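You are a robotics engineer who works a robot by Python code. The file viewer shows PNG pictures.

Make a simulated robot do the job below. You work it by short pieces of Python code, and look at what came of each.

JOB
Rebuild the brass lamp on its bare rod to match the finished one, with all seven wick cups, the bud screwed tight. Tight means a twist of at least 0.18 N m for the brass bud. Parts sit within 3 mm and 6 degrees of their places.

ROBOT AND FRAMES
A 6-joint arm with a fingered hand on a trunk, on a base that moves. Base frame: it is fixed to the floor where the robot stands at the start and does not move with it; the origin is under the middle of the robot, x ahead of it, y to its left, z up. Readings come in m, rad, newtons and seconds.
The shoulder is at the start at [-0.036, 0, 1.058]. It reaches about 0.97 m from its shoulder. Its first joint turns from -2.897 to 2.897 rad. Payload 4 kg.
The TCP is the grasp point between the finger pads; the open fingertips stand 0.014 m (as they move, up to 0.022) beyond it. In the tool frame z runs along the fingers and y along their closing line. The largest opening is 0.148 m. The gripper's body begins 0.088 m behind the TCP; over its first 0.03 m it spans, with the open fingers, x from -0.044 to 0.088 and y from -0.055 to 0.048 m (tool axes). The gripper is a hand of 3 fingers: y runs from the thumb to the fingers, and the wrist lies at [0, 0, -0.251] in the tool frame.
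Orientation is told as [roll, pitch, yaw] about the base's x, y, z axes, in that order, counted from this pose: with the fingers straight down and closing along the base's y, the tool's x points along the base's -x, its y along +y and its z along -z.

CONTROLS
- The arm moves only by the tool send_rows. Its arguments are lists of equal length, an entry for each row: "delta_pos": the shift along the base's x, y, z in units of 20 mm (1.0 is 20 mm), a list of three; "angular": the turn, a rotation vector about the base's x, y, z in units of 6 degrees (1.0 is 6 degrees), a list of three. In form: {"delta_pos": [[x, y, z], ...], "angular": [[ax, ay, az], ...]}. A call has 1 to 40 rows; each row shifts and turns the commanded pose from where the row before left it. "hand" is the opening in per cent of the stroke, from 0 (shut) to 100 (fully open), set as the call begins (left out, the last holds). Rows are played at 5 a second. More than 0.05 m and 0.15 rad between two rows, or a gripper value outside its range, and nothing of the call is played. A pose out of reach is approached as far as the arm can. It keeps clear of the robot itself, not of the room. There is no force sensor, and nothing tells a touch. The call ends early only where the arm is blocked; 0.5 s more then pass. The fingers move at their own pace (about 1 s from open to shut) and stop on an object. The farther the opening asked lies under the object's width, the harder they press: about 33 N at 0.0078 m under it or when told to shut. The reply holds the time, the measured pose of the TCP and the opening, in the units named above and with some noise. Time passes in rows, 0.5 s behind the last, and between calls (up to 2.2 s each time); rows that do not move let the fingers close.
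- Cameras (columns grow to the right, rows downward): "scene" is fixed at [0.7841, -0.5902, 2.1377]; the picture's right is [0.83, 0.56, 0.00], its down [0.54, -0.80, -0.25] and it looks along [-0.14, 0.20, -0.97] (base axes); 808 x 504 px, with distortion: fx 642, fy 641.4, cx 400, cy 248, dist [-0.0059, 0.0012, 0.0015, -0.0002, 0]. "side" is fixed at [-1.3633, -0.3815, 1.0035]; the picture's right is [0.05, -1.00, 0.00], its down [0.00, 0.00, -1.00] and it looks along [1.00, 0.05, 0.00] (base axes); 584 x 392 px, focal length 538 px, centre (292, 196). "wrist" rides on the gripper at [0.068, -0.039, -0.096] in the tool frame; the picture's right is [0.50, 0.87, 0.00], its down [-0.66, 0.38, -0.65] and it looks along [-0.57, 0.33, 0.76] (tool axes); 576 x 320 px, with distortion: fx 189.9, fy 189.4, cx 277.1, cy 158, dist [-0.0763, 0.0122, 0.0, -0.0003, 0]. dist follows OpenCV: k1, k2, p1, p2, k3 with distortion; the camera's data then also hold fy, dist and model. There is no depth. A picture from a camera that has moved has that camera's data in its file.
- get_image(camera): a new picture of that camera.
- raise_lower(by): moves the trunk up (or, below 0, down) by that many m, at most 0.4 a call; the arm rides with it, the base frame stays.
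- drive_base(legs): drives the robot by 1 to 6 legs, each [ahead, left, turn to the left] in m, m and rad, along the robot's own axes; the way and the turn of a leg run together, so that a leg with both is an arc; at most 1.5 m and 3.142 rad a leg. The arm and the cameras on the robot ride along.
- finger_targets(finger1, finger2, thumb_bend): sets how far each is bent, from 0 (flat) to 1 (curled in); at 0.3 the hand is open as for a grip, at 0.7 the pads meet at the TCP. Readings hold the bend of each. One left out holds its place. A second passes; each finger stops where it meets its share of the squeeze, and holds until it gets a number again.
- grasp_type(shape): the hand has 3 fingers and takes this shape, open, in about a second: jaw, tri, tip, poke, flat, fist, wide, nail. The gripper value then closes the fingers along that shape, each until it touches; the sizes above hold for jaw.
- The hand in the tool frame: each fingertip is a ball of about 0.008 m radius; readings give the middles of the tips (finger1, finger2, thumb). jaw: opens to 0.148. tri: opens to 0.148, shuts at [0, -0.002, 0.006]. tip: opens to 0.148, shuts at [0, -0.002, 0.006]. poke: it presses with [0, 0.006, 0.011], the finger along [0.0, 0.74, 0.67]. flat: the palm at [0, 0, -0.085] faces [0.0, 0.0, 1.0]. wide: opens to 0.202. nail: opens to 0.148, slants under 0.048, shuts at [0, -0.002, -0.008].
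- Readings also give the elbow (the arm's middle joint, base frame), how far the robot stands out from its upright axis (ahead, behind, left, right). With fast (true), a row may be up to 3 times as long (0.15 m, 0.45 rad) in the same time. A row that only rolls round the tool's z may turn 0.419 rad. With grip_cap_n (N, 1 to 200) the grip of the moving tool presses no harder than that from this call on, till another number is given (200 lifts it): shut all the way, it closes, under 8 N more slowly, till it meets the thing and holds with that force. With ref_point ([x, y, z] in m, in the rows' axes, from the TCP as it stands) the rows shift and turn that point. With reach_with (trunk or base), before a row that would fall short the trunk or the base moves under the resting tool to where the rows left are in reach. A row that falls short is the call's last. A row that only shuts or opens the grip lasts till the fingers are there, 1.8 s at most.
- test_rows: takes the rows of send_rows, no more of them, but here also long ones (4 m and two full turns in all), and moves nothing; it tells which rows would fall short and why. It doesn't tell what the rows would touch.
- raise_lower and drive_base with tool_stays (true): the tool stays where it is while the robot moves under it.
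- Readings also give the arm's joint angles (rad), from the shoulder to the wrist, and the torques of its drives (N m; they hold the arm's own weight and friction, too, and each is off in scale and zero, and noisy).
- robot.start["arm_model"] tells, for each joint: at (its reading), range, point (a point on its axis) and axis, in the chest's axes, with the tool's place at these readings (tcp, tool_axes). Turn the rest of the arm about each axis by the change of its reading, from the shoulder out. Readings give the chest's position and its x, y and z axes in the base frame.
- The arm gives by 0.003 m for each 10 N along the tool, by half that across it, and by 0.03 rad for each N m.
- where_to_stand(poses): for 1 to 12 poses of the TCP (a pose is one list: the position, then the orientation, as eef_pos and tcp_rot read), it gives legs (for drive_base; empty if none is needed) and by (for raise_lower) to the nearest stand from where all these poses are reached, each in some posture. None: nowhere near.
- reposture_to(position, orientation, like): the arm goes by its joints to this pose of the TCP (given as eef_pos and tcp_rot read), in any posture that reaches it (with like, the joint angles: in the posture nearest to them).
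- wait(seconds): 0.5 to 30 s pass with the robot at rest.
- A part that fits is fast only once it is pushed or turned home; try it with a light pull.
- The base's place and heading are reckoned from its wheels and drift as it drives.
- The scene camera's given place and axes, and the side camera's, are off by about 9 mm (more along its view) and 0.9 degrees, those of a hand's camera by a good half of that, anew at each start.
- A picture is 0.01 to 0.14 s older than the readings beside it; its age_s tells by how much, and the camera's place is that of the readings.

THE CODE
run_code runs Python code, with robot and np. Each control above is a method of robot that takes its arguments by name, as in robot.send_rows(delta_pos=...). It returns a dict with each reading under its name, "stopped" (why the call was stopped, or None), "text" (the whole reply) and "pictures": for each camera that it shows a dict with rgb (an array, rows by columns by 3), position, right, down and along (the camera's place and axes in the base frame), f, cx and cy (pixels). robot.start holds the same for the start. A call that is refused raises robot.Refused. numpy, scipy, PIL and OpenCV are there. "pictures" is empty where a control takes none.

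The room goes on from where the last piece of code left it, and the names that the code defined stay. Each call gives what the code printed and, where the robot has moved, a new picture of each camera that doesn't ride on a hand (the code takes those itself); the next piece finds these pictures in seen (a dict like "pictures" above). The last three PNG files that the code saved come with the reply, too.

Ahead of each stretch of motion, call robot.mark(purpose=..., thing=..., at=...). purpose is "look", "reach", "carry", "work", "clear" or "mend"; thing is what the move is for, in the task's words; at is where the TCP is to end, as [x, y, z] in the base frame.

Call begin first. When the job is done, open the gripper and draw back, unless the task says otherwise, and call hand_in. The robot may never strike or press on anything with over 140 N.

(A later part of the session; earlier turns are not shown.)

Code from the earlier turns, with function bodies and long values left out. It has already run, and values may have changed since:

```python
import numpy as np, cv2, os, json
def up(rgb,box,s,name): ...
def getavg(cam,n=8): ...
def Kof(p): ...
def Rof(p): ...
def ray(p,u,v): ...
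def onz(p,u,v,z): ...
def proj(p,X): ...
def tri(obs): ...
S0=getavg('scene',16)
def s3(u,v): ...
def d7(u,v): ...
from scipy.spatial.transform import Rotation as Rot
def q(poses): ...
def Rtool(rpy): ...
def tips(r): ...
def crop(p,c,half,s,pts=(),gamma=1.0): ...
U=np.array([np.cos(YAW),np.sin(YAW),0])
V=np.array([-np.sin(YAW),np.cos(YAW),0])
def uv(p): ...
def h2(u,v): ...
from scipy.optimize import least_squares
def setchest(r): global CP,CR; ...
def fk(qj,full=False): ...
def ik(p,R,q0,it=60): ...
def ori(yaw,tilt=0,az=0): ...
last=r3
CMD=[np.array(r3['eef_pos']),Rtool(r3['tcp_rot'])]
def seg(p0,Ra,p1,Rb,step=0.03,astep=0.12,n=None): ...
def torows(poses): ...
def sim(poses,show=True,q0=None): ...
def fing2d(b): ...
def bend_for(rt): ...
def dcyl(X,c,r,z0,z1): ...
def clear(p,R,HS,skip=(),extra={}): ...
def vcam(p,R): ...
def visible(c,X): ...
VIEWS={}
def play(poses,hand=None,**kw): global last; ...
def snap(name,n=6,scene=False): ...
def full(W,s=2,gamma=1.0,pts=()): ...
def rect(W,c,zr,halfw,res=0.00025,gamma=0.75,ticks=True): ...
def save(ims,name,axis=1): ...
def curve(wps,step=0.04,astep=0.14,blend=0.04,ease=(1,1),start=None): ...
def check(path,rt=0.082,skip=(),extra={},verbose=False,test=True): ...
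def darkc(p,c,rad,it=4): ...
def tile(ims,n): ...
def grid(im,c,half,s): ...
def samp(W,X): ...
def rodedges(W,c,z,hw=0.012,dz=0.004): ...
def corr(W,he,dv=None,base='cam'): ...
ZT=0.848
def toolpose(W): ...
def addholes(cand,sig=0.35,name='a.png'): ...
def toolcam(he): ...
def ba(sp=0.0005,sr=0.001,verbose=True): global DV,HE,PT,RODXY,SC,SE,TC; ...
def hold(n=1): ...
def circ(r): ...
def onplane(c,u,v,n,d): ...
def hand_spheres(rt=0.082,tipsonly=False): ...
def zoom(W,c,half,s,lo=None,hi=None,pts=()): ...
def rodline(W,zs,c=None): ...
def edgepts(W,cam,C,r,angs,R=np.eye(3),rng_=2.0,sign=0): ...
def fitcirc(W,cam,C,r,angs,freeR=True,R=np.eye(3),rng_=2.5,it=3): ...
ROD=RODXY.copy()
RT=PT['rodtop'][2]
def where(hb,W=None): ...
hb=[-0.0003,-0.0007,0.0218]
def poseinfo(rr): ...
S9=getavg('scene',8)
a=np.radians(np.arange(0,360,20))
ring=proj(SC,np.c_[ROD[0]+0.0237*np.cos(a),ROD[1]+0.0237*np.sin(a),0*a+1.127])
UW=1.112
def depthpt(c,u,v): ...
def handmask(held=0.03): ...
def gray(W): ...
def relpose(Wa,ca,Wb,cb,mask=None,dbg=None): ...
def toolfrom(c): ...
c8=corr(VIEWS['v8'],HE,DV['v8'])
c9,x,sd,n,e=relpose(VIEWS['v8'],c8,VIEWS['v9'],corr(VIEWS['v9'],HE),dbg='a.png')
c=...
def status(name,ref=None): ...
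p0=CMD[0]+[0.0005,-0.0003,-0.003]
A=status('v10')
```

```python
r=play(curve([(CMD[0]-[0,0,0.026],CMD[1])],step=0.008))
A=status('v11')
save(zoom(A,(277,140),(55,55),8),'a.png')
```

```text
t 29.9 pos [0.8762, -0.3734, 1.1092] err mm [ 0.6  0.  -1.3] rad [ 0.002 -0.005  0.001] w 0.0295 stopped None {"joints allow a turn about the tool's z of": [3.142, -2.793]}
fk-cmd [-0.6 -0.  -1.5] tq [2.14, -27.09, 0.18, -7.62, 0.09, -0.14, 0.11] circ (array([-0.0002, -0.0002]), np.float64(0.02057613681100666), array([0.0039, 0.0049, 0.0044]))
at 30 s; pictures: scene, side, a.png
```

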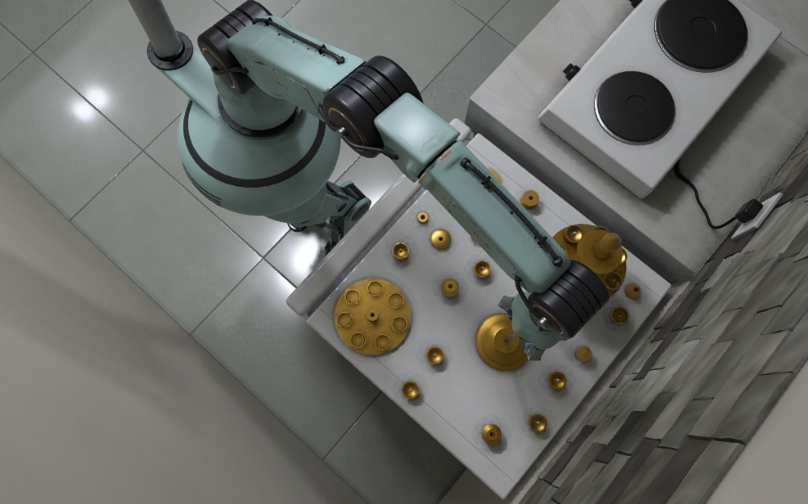

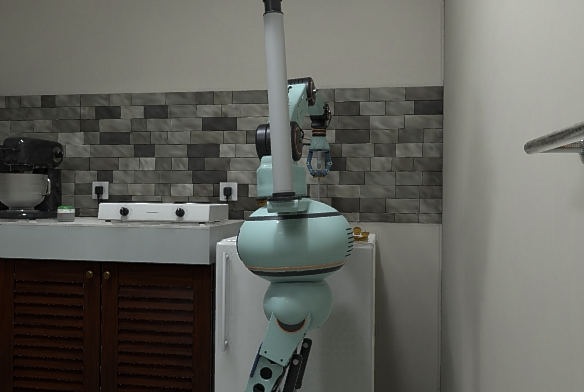

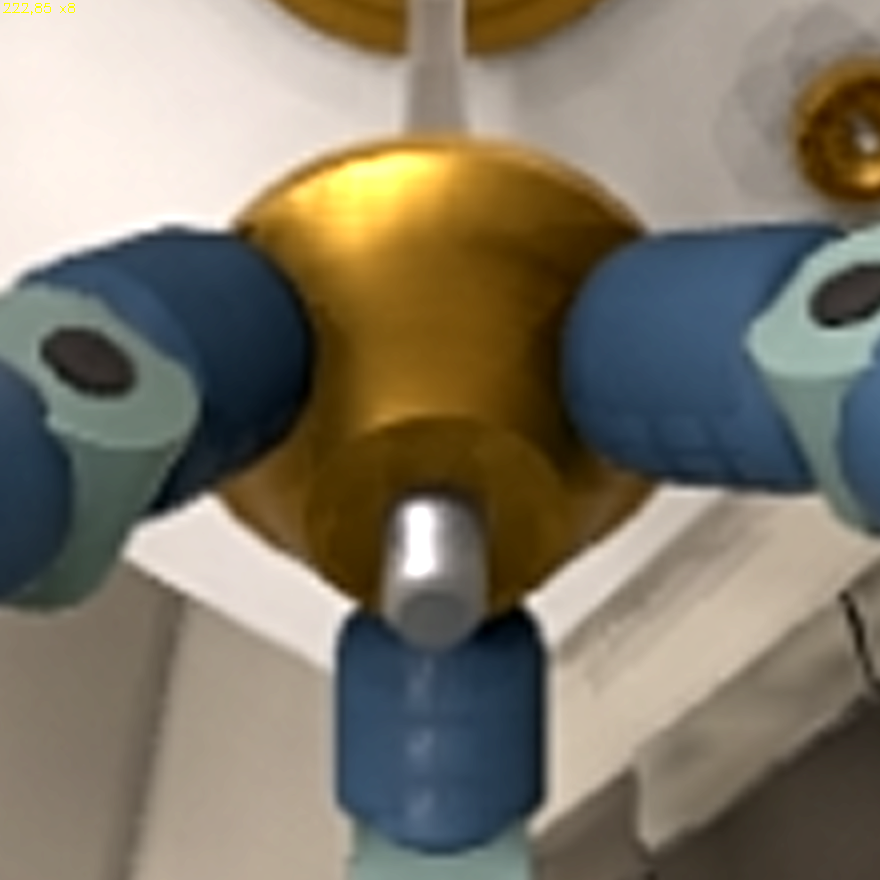

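```python
r=play(curve([(np.r_[CMD[0][:2],1.044],CMD[1])],step=0.02))
A=status('v12')
robot.mark(purpose='clear',thing='bell section of the lamp',at=[ROD[0],ROD[1],1.15])
r=play(hold(),hand=40)
print(r['fingertips'])
B=snap('v13',8,True)
save([full(A,2,0.8),full(B,2,0.8)],'a.png',0)
```

```text
t 31.2 pos [0.8744, -0.3723, 1.0439] err mm [-1.2  1.1 -0.1] rad [ 0.001 -0.006  0.002] w 0.0295 stopped None {"joints allow a turn about the tool's z of": [3.142, -2.793]}
fk-cmd [-1.7  0.5 -1.2] tq [2.56, -26.69, 0.73, -6.59, 0.1, 0.31, 0.16] circ (array([-0.0002, -0.0002]), np.float64(0.02057613681100666), array([0.0039, 0.0049, 0.0044]))
t 32.5 pos [0.8739, -0.3725, 1.0441] err mm [-1.7  0.9  0.1] rad [ 0.001 -0.004  0.002] w 0.0589 stopped None {"joints allow a turn about the tool's z of": [3.142, -2.793]}
[[0.0315, 0.0195, 0.007], [-0.0319, 0.0176, 0.0049], [0.0005, -0.0373, 0.0064]]
at 32 s; pictures: scene, side, a.png
```

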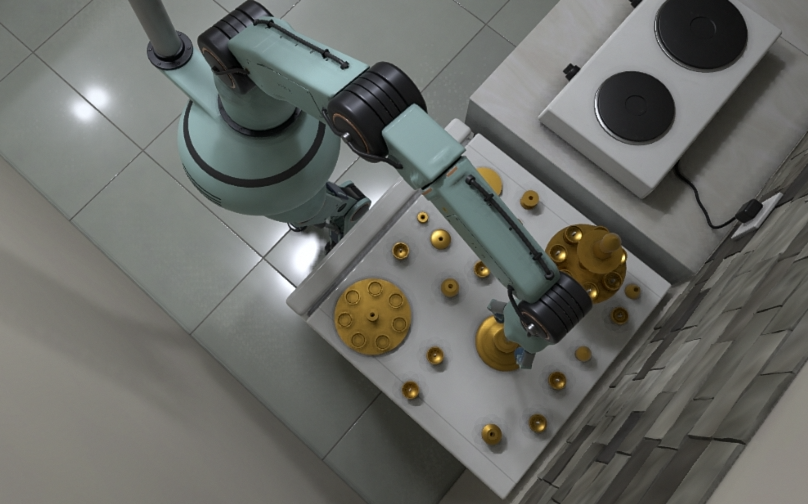

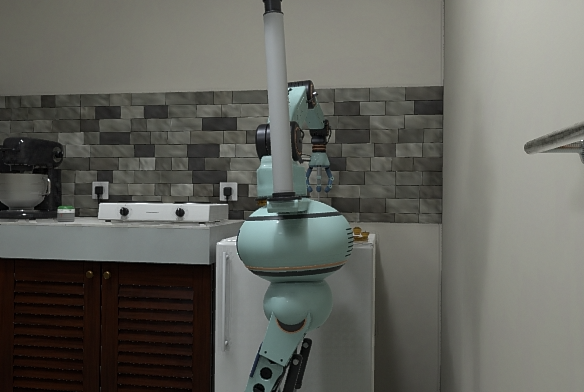

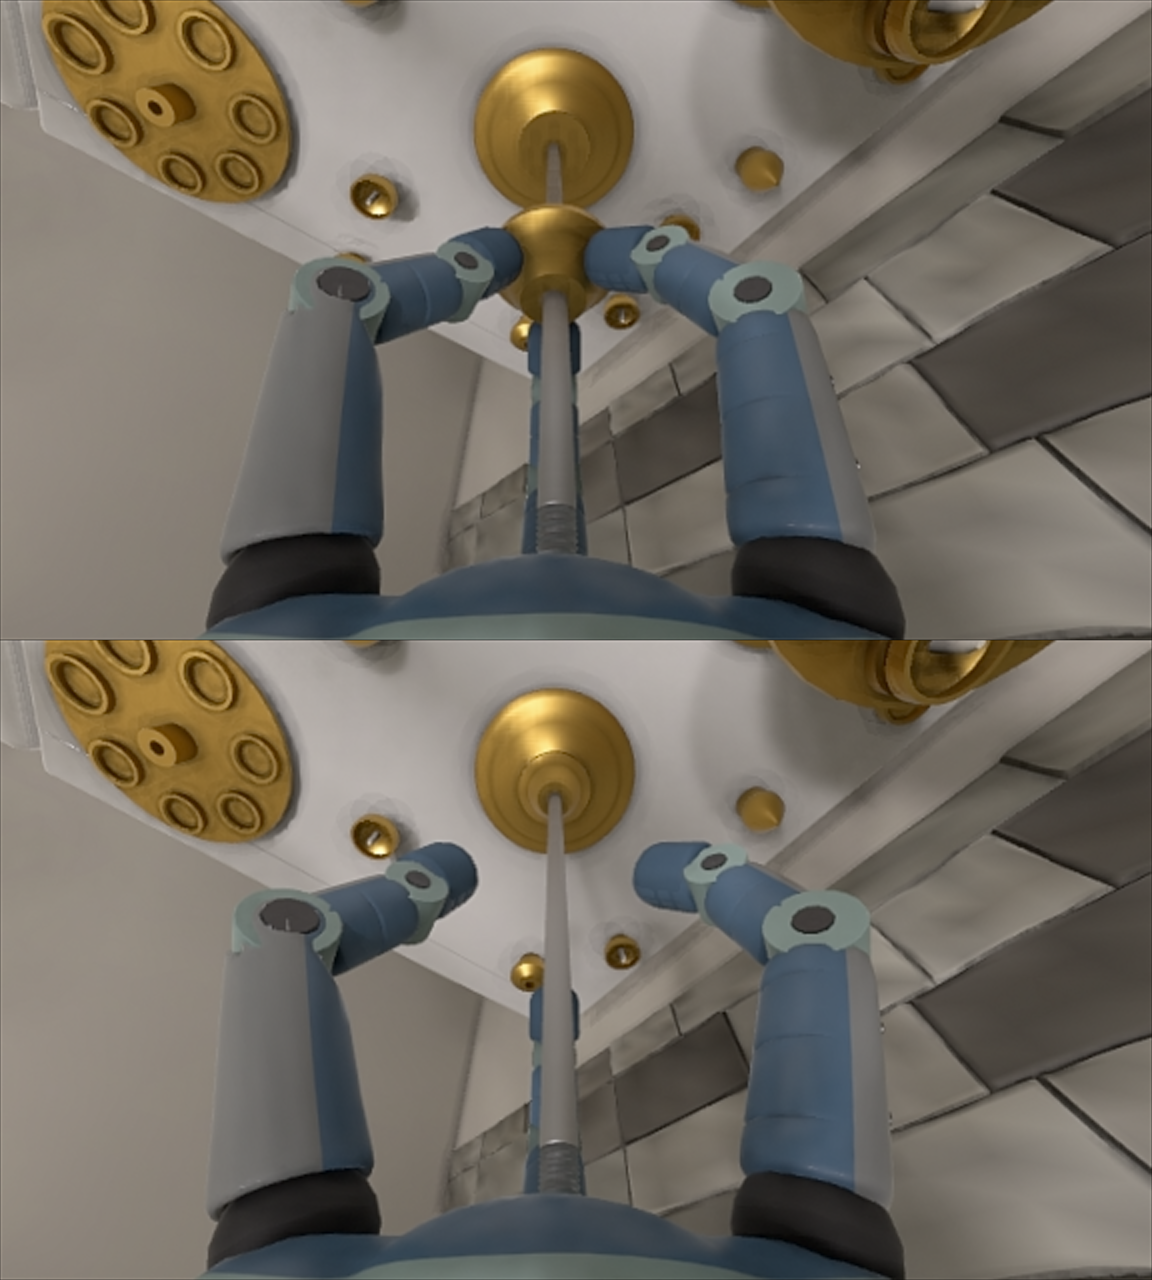

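```python
def cam(vn):
    if vn=='S': return SC
    return corr(VIEWS[vn],HE,DV.get(vn))
def img(vn): return S0 if vn=='S' else VIEWS[vn]
a=onz(SC,*s3(60,535),ZT); b_=onz(SC,*s3(650,1060),ZT); print(uv(a),uv(b_))
def seam(vn,A_,B_,ts):
    c=cam(vn); W=img(vn); out=[]
    for t in ts:
        X=A_+(B_-A_)*t; p=proj(c,X)[0]; tt=proj(c,X+(B_-A_)*0.01)[0]-p; tt/=np.linalg.norm(tt); nn=np.array([tt[1],-tt[0]])
        if not(8<p[0]<W['avg'].shape[1]-8 and 8<p[1]<W['avg'].shape[0]-8): continue
        ss=np.arange(-6,6.01,0.1); G=p+ss[None,:,None]*nn+np.arange(-3,4)[:,None,None]*tt
        v=cv2.remap(W['avg'].astype(np.float32),G[...,0].astype(np.float32),G[...,1].astype(np.float32),cv2.INTER_CUBIC).mean(0)
        if np.abs(v[:,0]-v[:,2]).max()>18 or v.mean(1).min()<70: continue
        v=v.mean(1); d=(v[:-30]+v[30:])/2-v[15:-15]; i=np.argmax(d)
        if d[i]>3: out.append(p+nn*ss[15+i])
    return out
SEAM=[(vn,p) for vn in ['S','v3','v4','v5','v6','v7','v8','v12'] for p in seam(vn,a,b_,np.linspace(0.05,0.95,28))]
def f(x):
    r=[]
    for vn,p in SEAM:
        c=cam(vn); d=ray(c,*p); L=np.array([np.cos(x[2]),np.sin(x[2]),0]); n=np.cross(L,np.array([0.8,x[0],x[1]])-c['position']); r.append(n@d/np.linalg.norm(n)*c['f']/0.3)
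    return np.array(r)
s=least_squares(f,[-0.56,ZT,-0.114],loss='cauchy',x_scale=1e-3); print(s.x,np.sqrt(np.diag(np.linalg.inv(s.jac.T@s.jac))))
for vn in ['S','v3','v4','v5','v6','v7','v8','v12']: print(vn,np.round([e*.3 for (v,p),e in zip(SEAM,s.fun) if v==vn],1))
for k in ['lensA','lensB']:
    print(k,fitcirc(S0,SC,np.r_[PT[k][:2],0.854],0.02,range(0,360,10))[:3])
```

```text
[ 0.5855 -0.4563  0.848 ] [ 1.0959 -0.466   0.848 ]
[-0.5569  0.8485 -0.1339] [0.0001 0.0005 0.0013]
S [ 0.1  0.1 -0.  -0.  -0.1  0.  -0.1 -0.  -0.1 -0.1 -0.1 -0.1 -0.1 -0.1 -0.1 -0.2 -0.2]
v3 [0.8 0.7 0.6 0.6 0.6 0.4 0.4 0.4 0.3 0.3 0.2]
v4 [ 0.2  0.1  0.1 -0.   0. ]
v5 [ 0.3  0.2  0.2 -0.  -0.5]
v6 [-1.  -1.  -0.9 -1.  -0.9]
v7 [ 0.2  0.1  0.1  0.1  0.1  0.1  0.1  0.1 -0.  -0.1]
v8 [-0.2 -0.2 -0.2 -0.1 -0.2 -0.3  2.3]
v12 [-0.1 -0.2 -0.2 -0.2 -0.2 -0.5 -0.5]
lensA (array([ 0.7705, -0.1609,  0.854 ]), np.float64(0.022864780068397653), np.float64(1.0314873450981021))
lensB (array([ 0.6593, -0.2655,  0.854 ]), np.float64(0.022076813867086587), np.float64(1.2738696405479797))
at 32 s; pictures: none, as the robot has not moved
```

```python
ZT=0.8485
def brass(W):
    a=W['avg'].astype(np.float32); ch=(a[...,0]-a[...,2])/(a[...,0]+a[...,2]+20)
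    return dict(W,avg=np.dstack([ch*300]*3))
for k in ['lensA','lensB']:
    print(k,fitcirc(brass(S0),SC,np.r_[PT[k][:2],0.854],0.02,range(0,360,10))[:3])
OFF=np.array([0.0006,0.0018,-0.0003])
b=PT['lensB']
p0=CMD[0].copy()
path=curve([(p0+[-0.075,0,0.02],ori(-90)),([0.70,-0.29,0.99],ori(-65)),(np.r_[b[:2],0.93]-OFF,ori(-60)),(np.r_[b[:2],0.89]-OFF,ori(-60))],blend=[0.03,0.05,0.02])
check(path,0.037,verbose=True)
```

```text
lensA (array([ 0.7666, -0.1593,  0.854 ]), np.float64(0.02124401636357205), np.float64(0.2782842326278668))
lensB (array([ 0.6551, -0.2642,  0.854 ]), np.float64(0.021312525171688277), np.float64(0.36420820258739783))
[ 0.857 -0.373  1.049] [ 1.62  0.86  1.07  0.08  1.22 -0.24] rod 0.009
[ 0.82  -0.373  1.058] [ 1.63  0.74  1.27  0.08  1.14 -0.26] rod 0.024
[ 0.786 -0.361  1.053] [ 1.63  0.64  1.46  0.08  1.05 -0.33] rod 0.046
[ 0.76  -0.34   1.034] [ 1.6   0.59  1.6   0.09  0.95 -0.42] rod 0.066
[ 0.735 -0.319  1.016] [ 1.56  0.55  1.74  0.09  0.85 -0.51] rod 0.087
[ 0.71  -0.299  0.995] [ 1.53  0.53  1.85  0.1   0.76 -0.58] rod 0.113
[ 0.686 -0.283  0.97 ] [ 1.5   0.52  1.96  0.12  0.66 -0.64] table 0.107
[ 0.664 -0.271  0.941] [ 1.47  0.54  2.05  0.14  0.55 -0.68] table 0.078
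[ 0.656 -0.266  0.905] [ 1.45  0.61  2.08  0.16  0.45 -0.72] table 0.042
[ 0.656 -0.266  0.89 ] [ 1.45  0.64  2.08  0.17  0.42 -0.73] table 0.027
rows 10 clear {'rod': np.float64(0.006), 'table': np.float64(0.027)} j7 [-0.73 -0.24] j6min 0.42 elbowmin 1.07 dq 0.2
every row is in reach
at 32 s; pictures: scene, side
```

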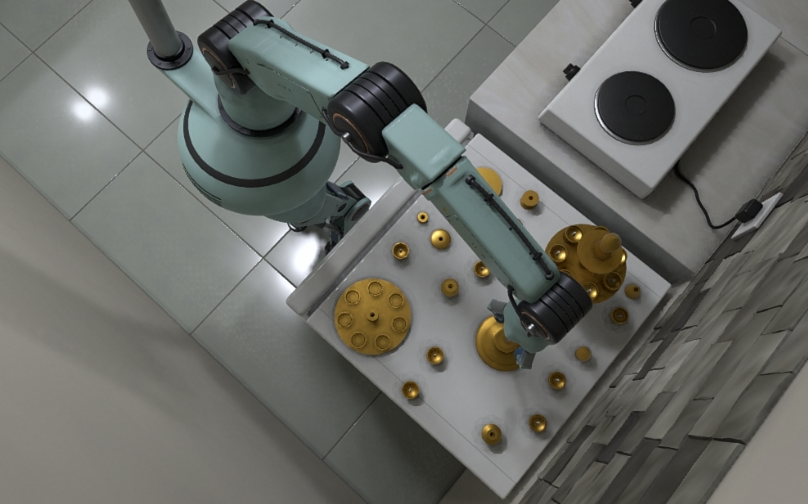

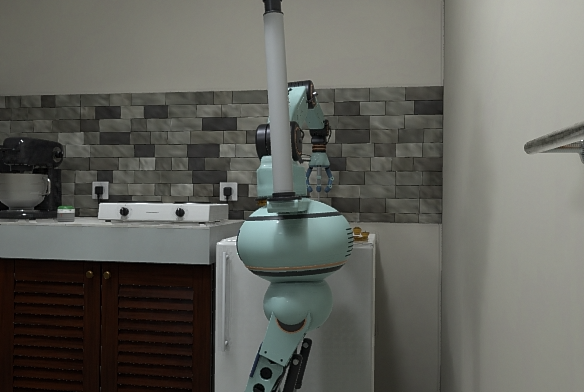

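```python
robot.mark(purpose='reach',thing='lower disc of the lamp',at=[b[0],b[1],0.863])
r=play(path)
A=status('v14'); p,R=toolpose(A); print(p,p-CMD[0]); save(full(A,2,0.8),'a.png')
c=proj(corr(A,HE),b)[0]; save(zoom(A,c,40,10,pts=[c]),'b.png')
```

```text
t 34.8 pos [0.6547, -0.2654, 0.8894] err mm [-1.3  0.5 -0.9] rad [-0.003  0.004  0.002] w 0.0587 stopped None {"joints allow a turn about the tool's z of": [3.665, -2.269]}
fk-cmd [-2.3 -0.1 -1.2] tq [1.32, -19.04, 0.11, -3.45, 0.17, -0.12, 0.15] circ (array([ 0.0004, -0.0004]), np.float64(0.03693236785434219), array([0.007 , 0.0049, 0.0064]))
[ 0.6552 -0.2637  0.8901] [-0.0008  0.0022 -0.0002]
at 35 s; pictures: scene, side, a.png, b.png
```

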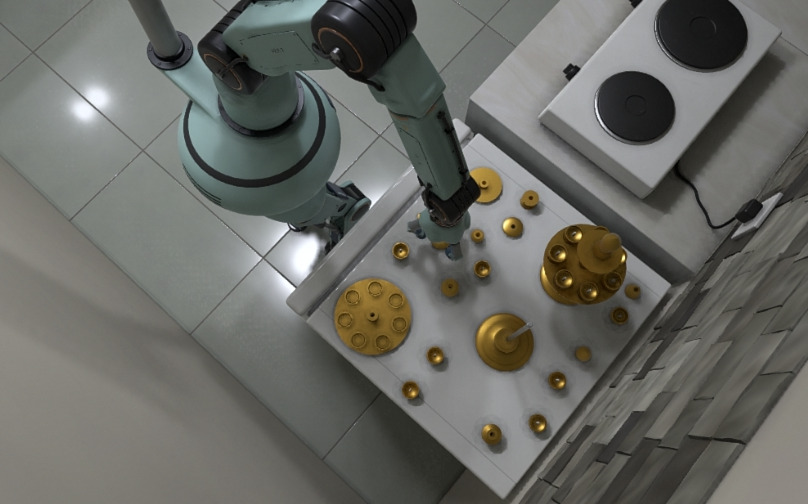

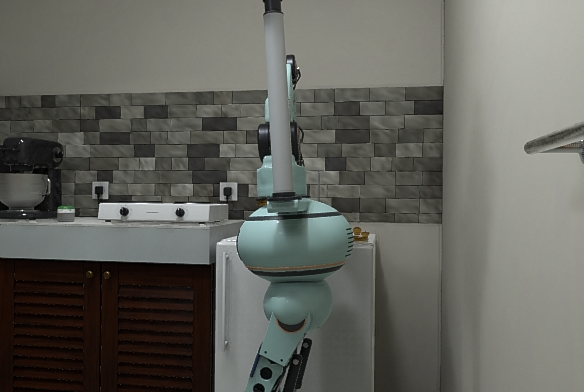

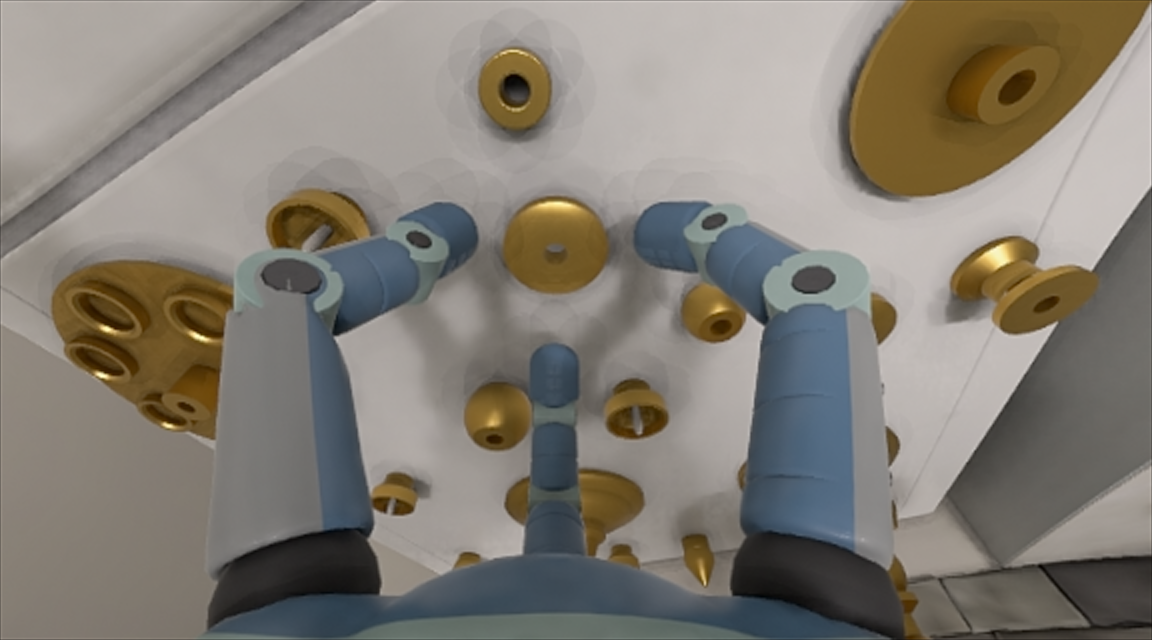

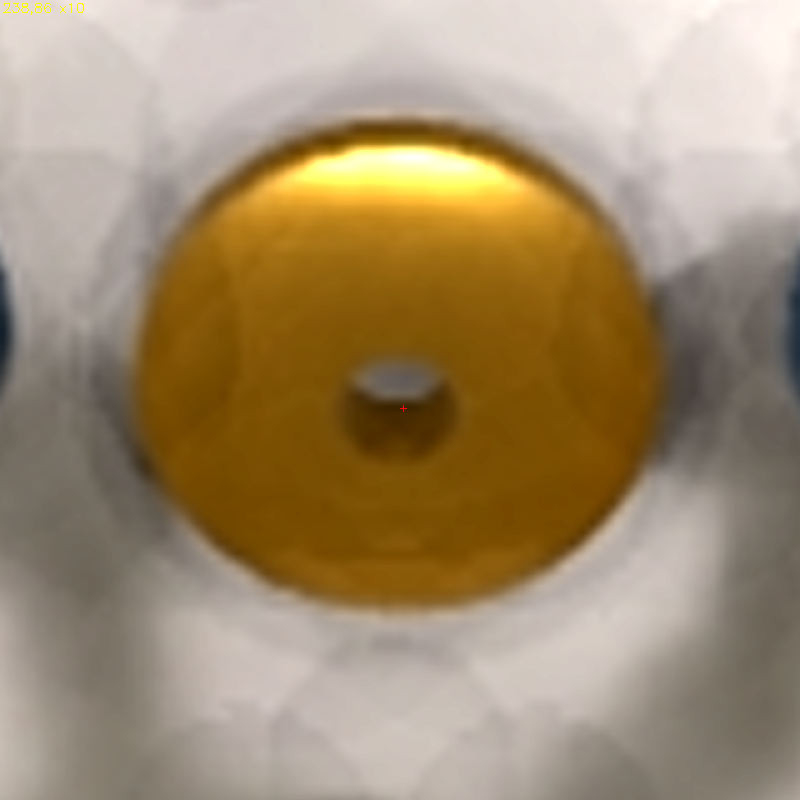

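```python
p,R=toolpose(A); zt=p[2]
C1,r1_,e1,E1=fitcirc(brass(A),TC,[0,0,zt-0.856],0.02,list(range(70,231,8)),True)
C2,r2_,e2,E2=fitcirc(brass(A),TC,[0,0,zt-0.851],0.02,list(range(-110,51,8)),True)
print(C1,r1_,C2,r2_)
c=(C1+C2)/2; d=R@np.r_[c[:2]-[0,-0.001],0]; print('shift',d)
g=CMD[0]+d; g[2]=0.8625
r=play(curve([(g,CMD[1])],step=0.012,ease=(0,1)),hand=36)
A=status('v15'); print(toolpose(A)[0])
r=play(hold(),hand=0,grip_cap_n=12)
B=status('v16'); print(toolpose(B)[0])
save([zoom(A,(277,140),(70,50),5),zoom(B,(277,140),(70,50),5)],'a.png')
```

```text
[-0.0014  0.0007  0.0341] 0.021098728436277806 [-0.0013  0.0007  0.0391] 0.020551823703822178
shift [ 0.0022 -0.0003 -0.    ]
t 35.9 pos [0.6575, -0.2653, 0.8631] err mm [-0.6  0.9  0.6] rad [-0.003  0.002  0.002] w 0.0522 stopped None {"joints allow a turn about the tool's z of": [3.665, -2.269]}
fk-cmd [-0.3 -0.1  2.2] tq [1.77, -15.63, 0.48, -1.89, 0.12, -0.12, 0.24] circ (array([ 0.0008, -0.0004]), np.float64(0.03216241572273614), array([0.005 , 0.0053, 0.0042]))
[ 0.6587 -0.2644  0.8639]
t 36.6 pos [0.6561, -0.2656, 0.8653] err mm [-2.   0.6  2.8] rad [0.    0.004 0.   ] w 0.0389 stopped None {"joints allow a turn about the tool's z of": [3.665, -2.269]}
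fk-cmd [-1.4  0.2  3.2] tq [0.99, -15.03, 0.66, -2.84, 0.08, -0.53, 0.17] circ (array([ 0.0007, -0.    ]), np.float64(0.027770936562514864), array([0.0061, 0.0059, 0.0066]))
[ 0.6576 -0.2639  0.8668]
at 37 s; pictures: scene, side, a.png
```

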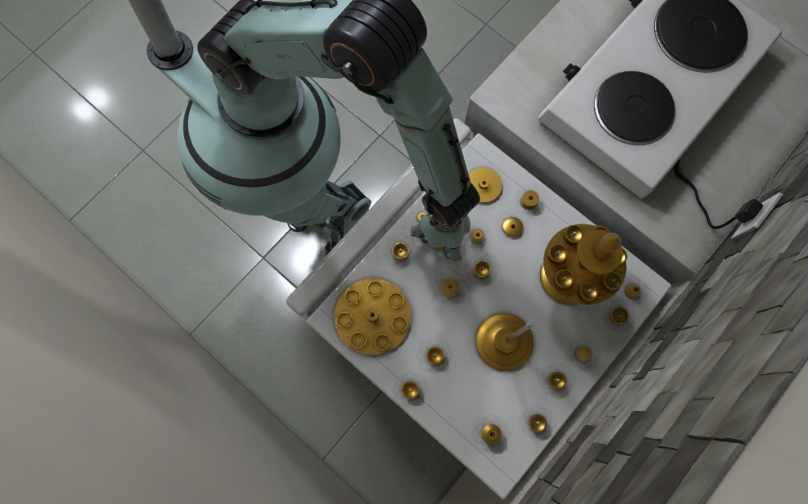

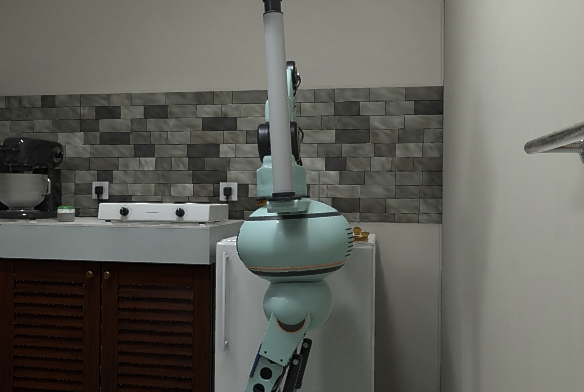

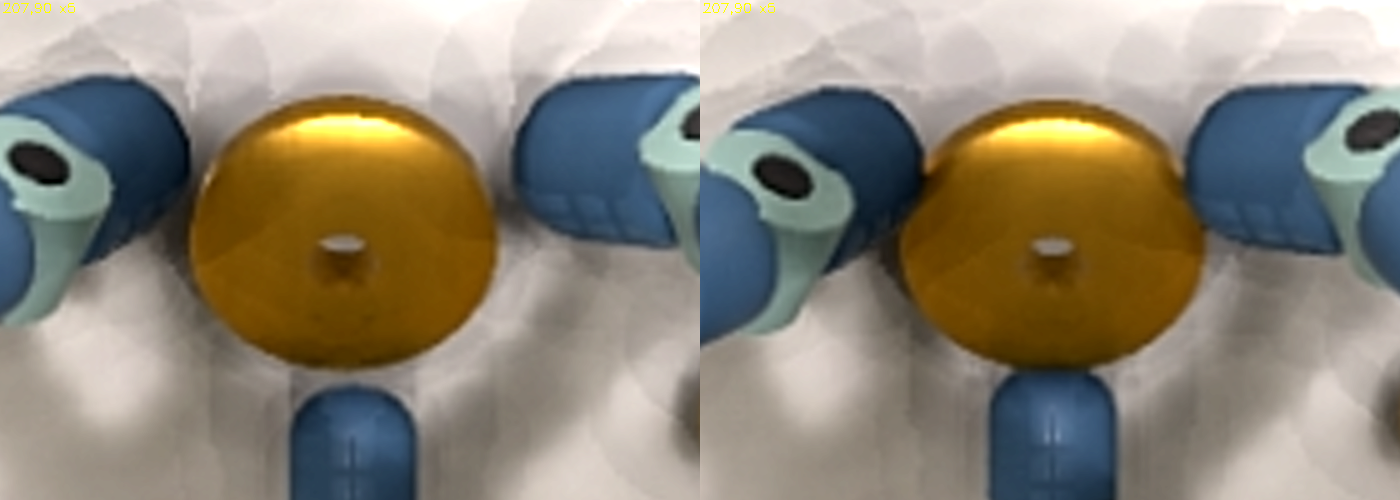

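```python
robot.mark(purpose='carry',thing='lower disc of the lamp',at=[ROD[0],ROD[1],1.045])
g=CMD[0].copy(); R_=CMD[1]
r=play([(g+[0,0,z],R_) for z in (0.006,0.014,0.024,0.04)])
A=status('v17')
save([zoom(VIEWS['v16'],(277,140),(70,50),5),zoom(A,(277,140),(70,50),5)],'a.png')
```

```text
t 37.9 pos [0.6582, -0.2666, 0.9022] err mm [ 0.1 -0.4 -0.3] rad [-0.001  0.     0.003] w 0.0172 stopped None {"joints allow a turn about the tool's z of": [3.665, -2.269]}
fk-cmd [-0.6  0.6  1.5] tq [1.59, -18.42, 0.69, -4.08, 0.03, 0.03, 0.25] circ (array([ 0.0002, -0.0007]), np.float64(0.015182929381160403), array([0.0055, 0.0048, 0.0048]))
at 38 s; pictures: scene, side, a.png
```

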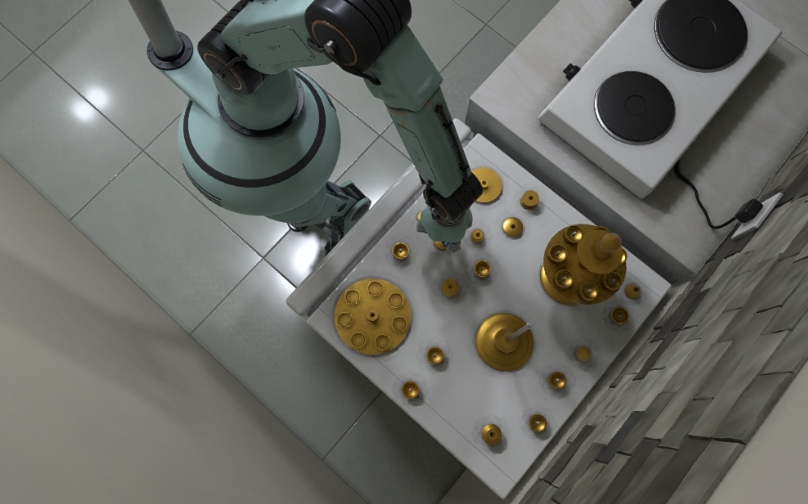

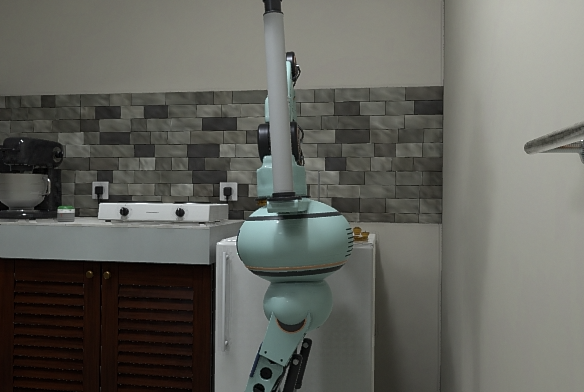

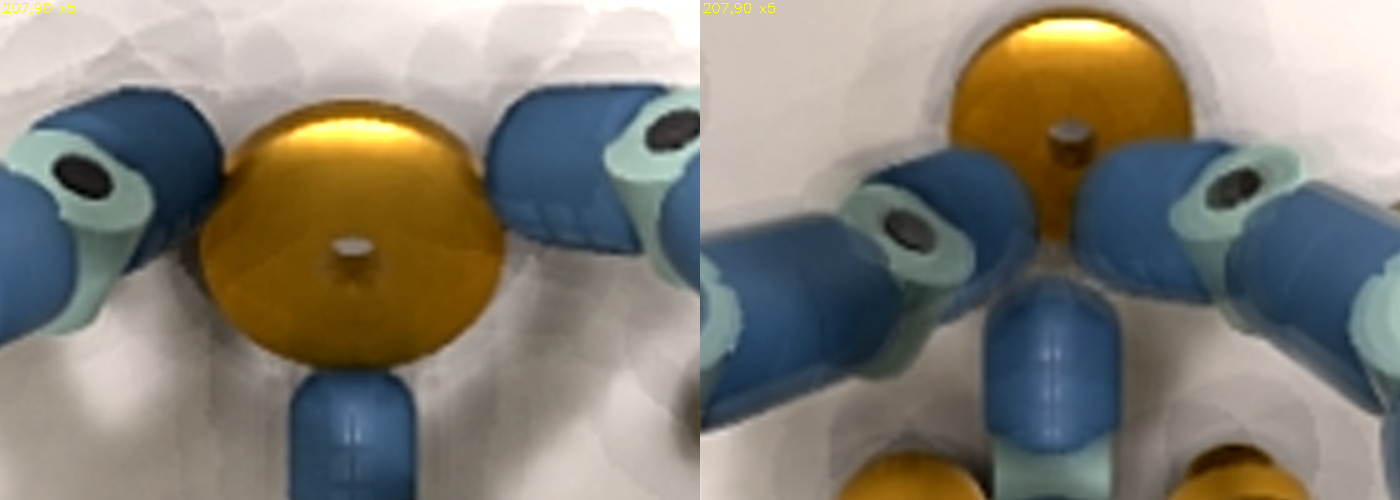

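```python
robot.mark(purpose='mend',thing='lower disc of the lamp',at=[b[0],b[1],0.86])
r=robot.grasp_type(shape='nail'); last=r; print(r['fingertips'],r['width'])
g=CMD[0].copy(); g[2]=0.885
r=play(curve([(g,CMD[1])],step=0.008,ease=(0,1)),hand=36,grip_cap_n=200)
print(r['fingertips'],r['bend'],r['width'])
A=status('v18'); save(full(A,2,0.8),'a.png'); save(zoom(A,(277,140),(90,60),7),'b.png')
```

```text
[[0.0666, 0.0389, 0.0075], [-0.0688, 0.0405, 0.0075], [-0.0004, -0.0796, 0.0077]] 0.1392
t 40.4 pos [0.6588, -0.2649, 0.8848] err mm [ 0.7  1.3 -0.2] rad [-0.002  0.002  0.003] w 0.0993 stopped None {"joints allow a turn about the tool's z of": [3.665, -2.269]}
[[0.0432, 0.0247, 0.0064], [-0.0453, 0.0274, 0.0062], [-0.0009, -0.0596, 0.0058]] [0.47, 0.45, 0.41] 0.0993
fk-cmd [ 0.   0.5 -1.2] tq [1.7, -19.27, 0.77, -3.01, 0.12, -0.07, 0.16] circ (array([-0.002 , -0.0053]), np.float64(0.0542757361629746), array([0.0064, 0.0062, 0.0058]))
at 41 s; pictures: scene, side, a.png, b.png
```

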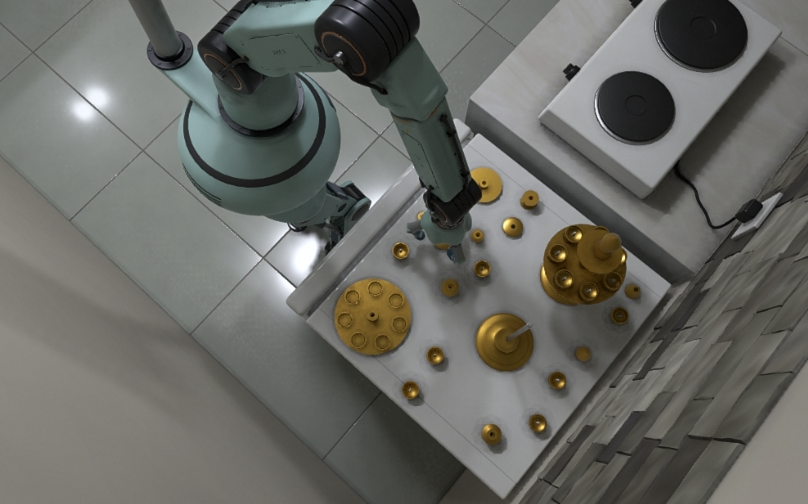

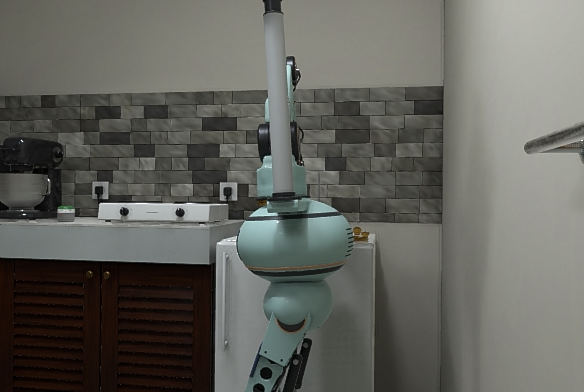

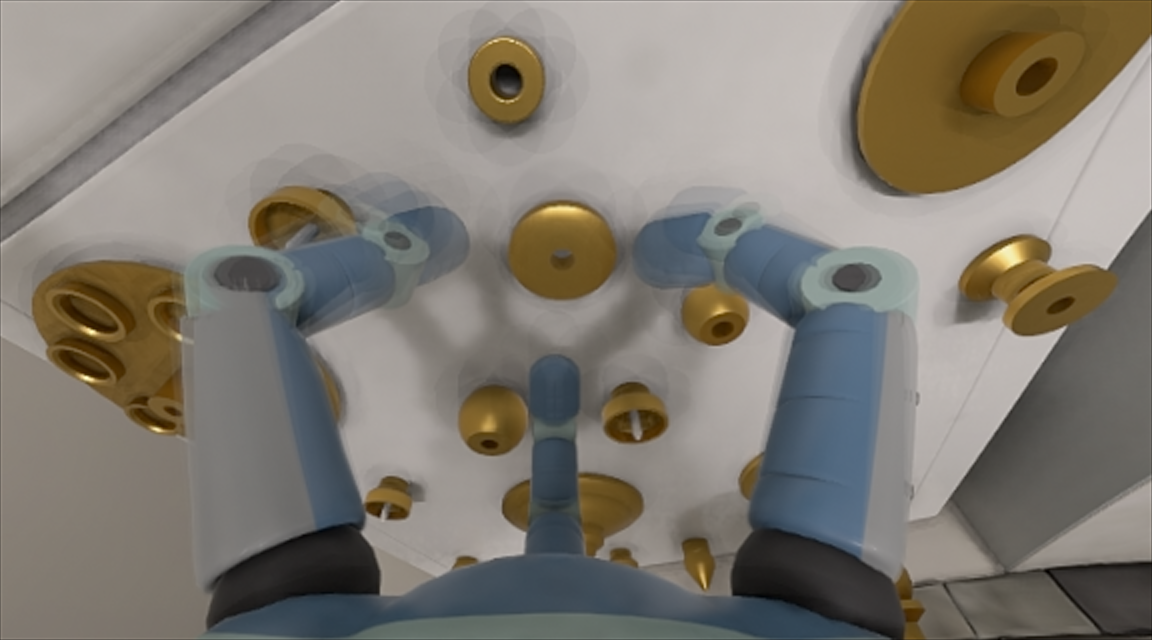

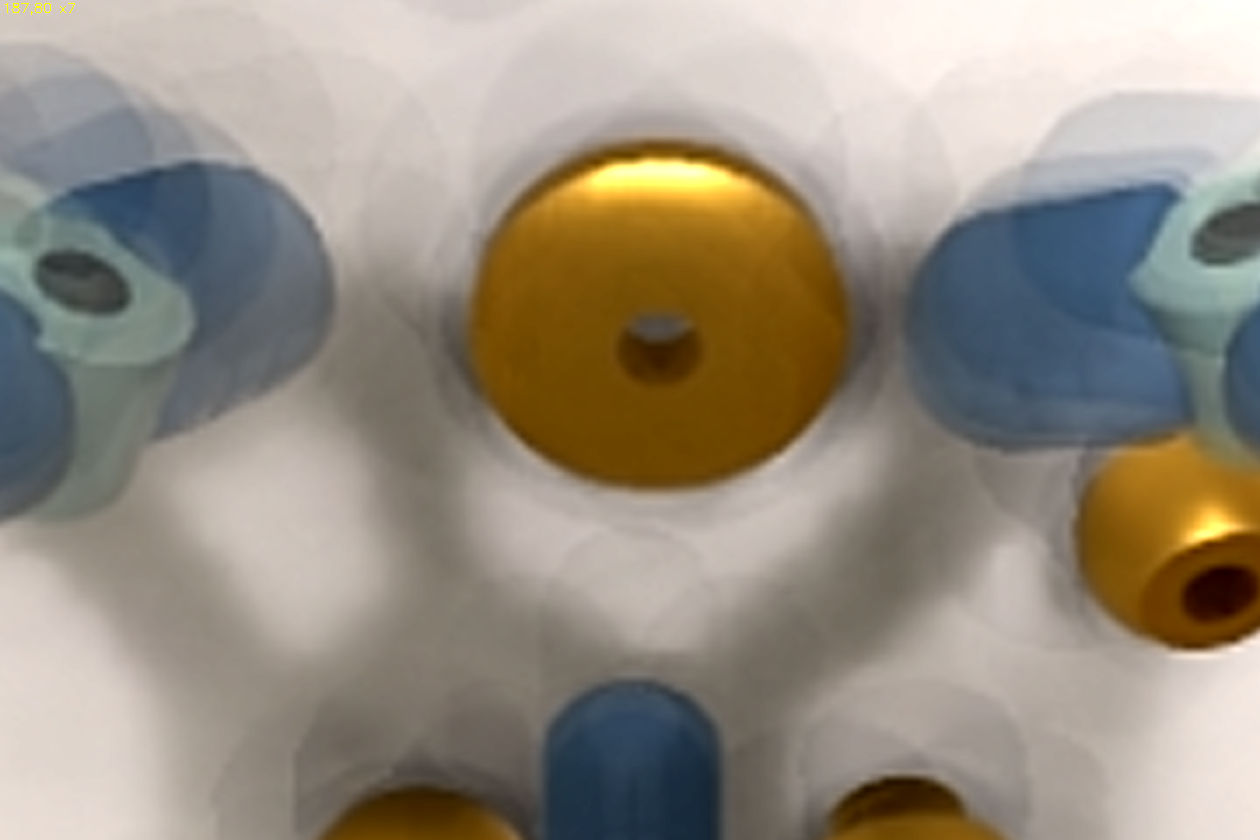

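```python
t=robot.test_rows(delta_pos=[[0,0,0]],angular=[[0,0,0]]); print(t['text'])
A=snap('v18',6,True); save(zoom(A,(277,150),(110,70),6),'b.png')
p,R=toolpose(A); print(p)
k=[k for k in t if k.startswith('fingertips')][0]; print((np.array(t[k])-CMD[0])@CMD[1])
c=proj(SC,CMD[0])[0]; save(zoom(A['scene'],c,45,9),'a.png')
```

```text
every row is in reach
fingertips at the last pose, as now bent (base frame): [[0.659, -0.231, 0.889], [0.689, -0.283, 0.889], [0.625, -0.285, 0.885]]
[ 0.6592 -0.2642  0.8843]
[[ 0.03    0.0184 -0.004 ]
 [-0.03    0.0184 -0.004 ]
 [ 0.0003 -0.0381  0.    ]]
at 41 s; pictures: scene, side, b.png, a.png
```

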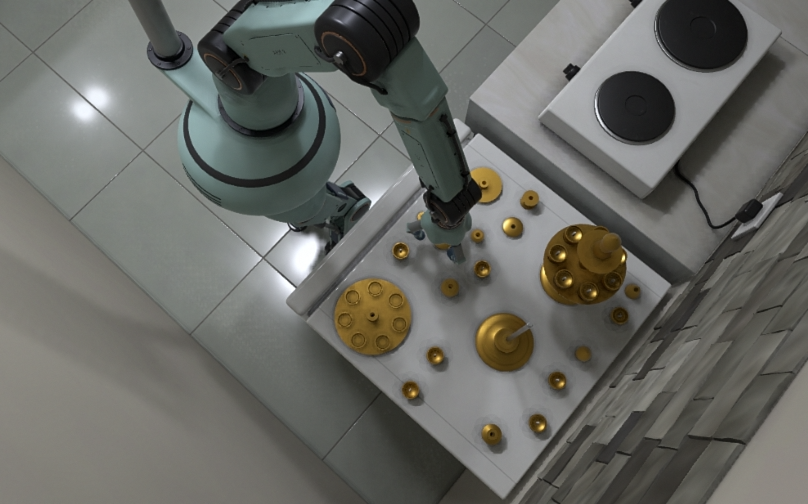

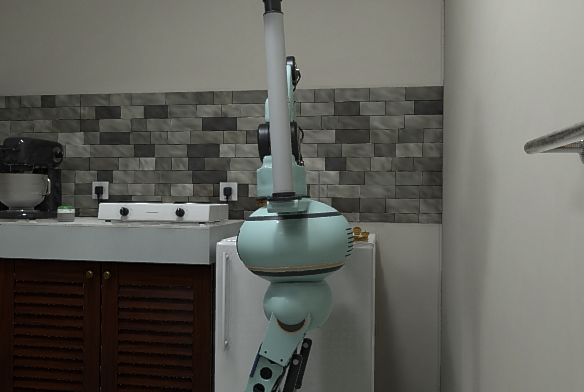

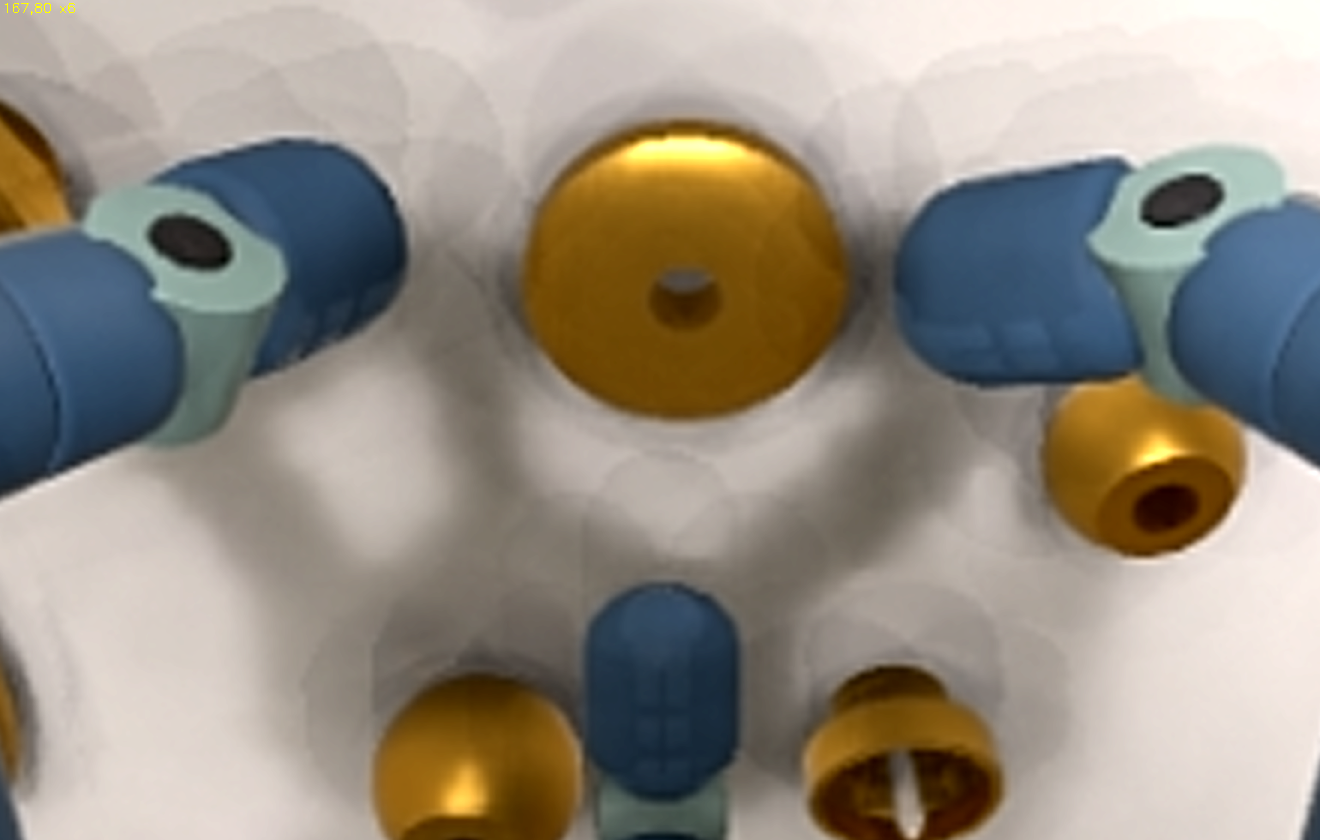

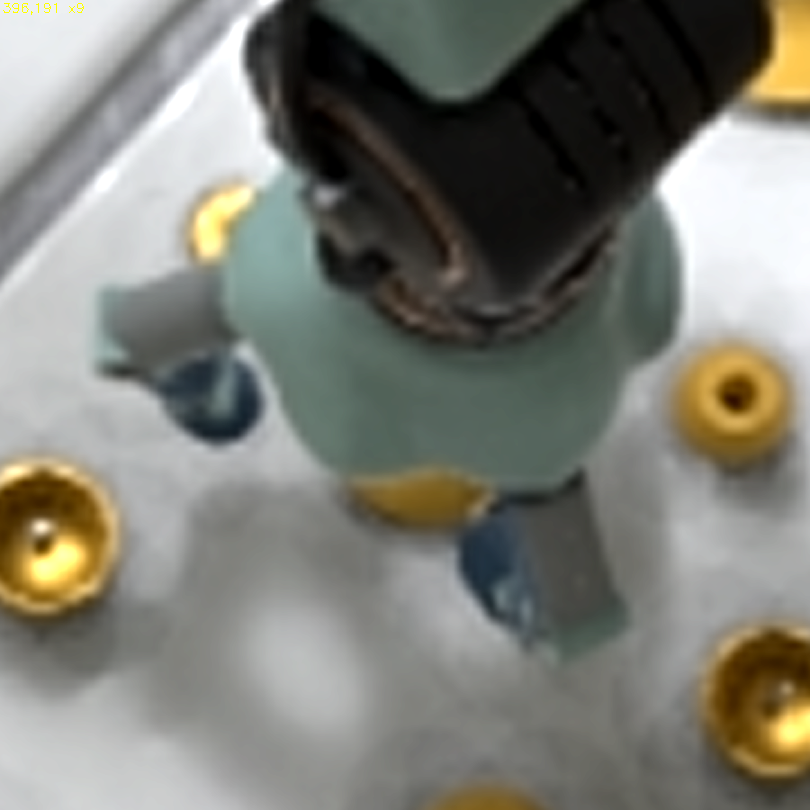

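```python
def lenspos(A,zt):
    C1,r1_,e1,E1=fitcirc(brass(A),TC,[0,0.002,zt-0.856],0.0208,list(range(70,231,8)),True,rng_=4)
    C2,r2_,e2,E2=fitcirc(brass(A),TC,[0,0.002,zt-0.851],0.0208,list(range(-110,51,8)),True,rng_=4)
    print(C1,r1_,C2,r2_); return (C1+C2)/2
c=lenspos(A,p[2]); d=R@np.r_[c[:2]-[0,-0.0015],0]; print('shift',d)
g=CMD[0]+d; g[2]=0.8555
r=play(curve([(g+[0,0,0.012],CMD[1]),(g,CMD[1])],step=0.007,ease=(0,1),blend=0.004),hand=32)
print(r['fingertips'],r['bend'],r['width'])
A=status('v19'); print(toolpose(A)[0]); save(zoom(A,(277,150),(110,70),6),'b.png')
```

```text
[0.0009 0.0024 0.0283] 0.021062450494624504 [0.0008 0.0025 0.0333] 0.02046819441402661
shift [ 0.003   0.0027 -0.    ]
t 42.4 pos [0.6604, -0.2636, 0.8557] err mm [-0.7 -0.1  0.2] rad [-0.002  0.001  0.   ] w 0.0482 stopped None {"joints allow a turn about the tool's z of": [3.665, -2.269]}
[[0.0271, 0.0155, -0.0078], [-0.0267, 0.0157, -0.0072], [0.0003, -0.0323, -0.0085]] [0.61, 0.61, 0.49] 0.0482
fk-cmd [-0.5  0.3 -0.6] tq [1.26, -19.06, 0.53, -3.71, 0.11, -0.13, 0.18] circ (array([ 0.0001, -0.0008]), np.float64(0.031503624206218064), array([-0.0078, -0.0072, -0.0085]))
[ 0.6617 -0.2615  0.8557]
at 42 s; pictures: scene, side, b.png
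```

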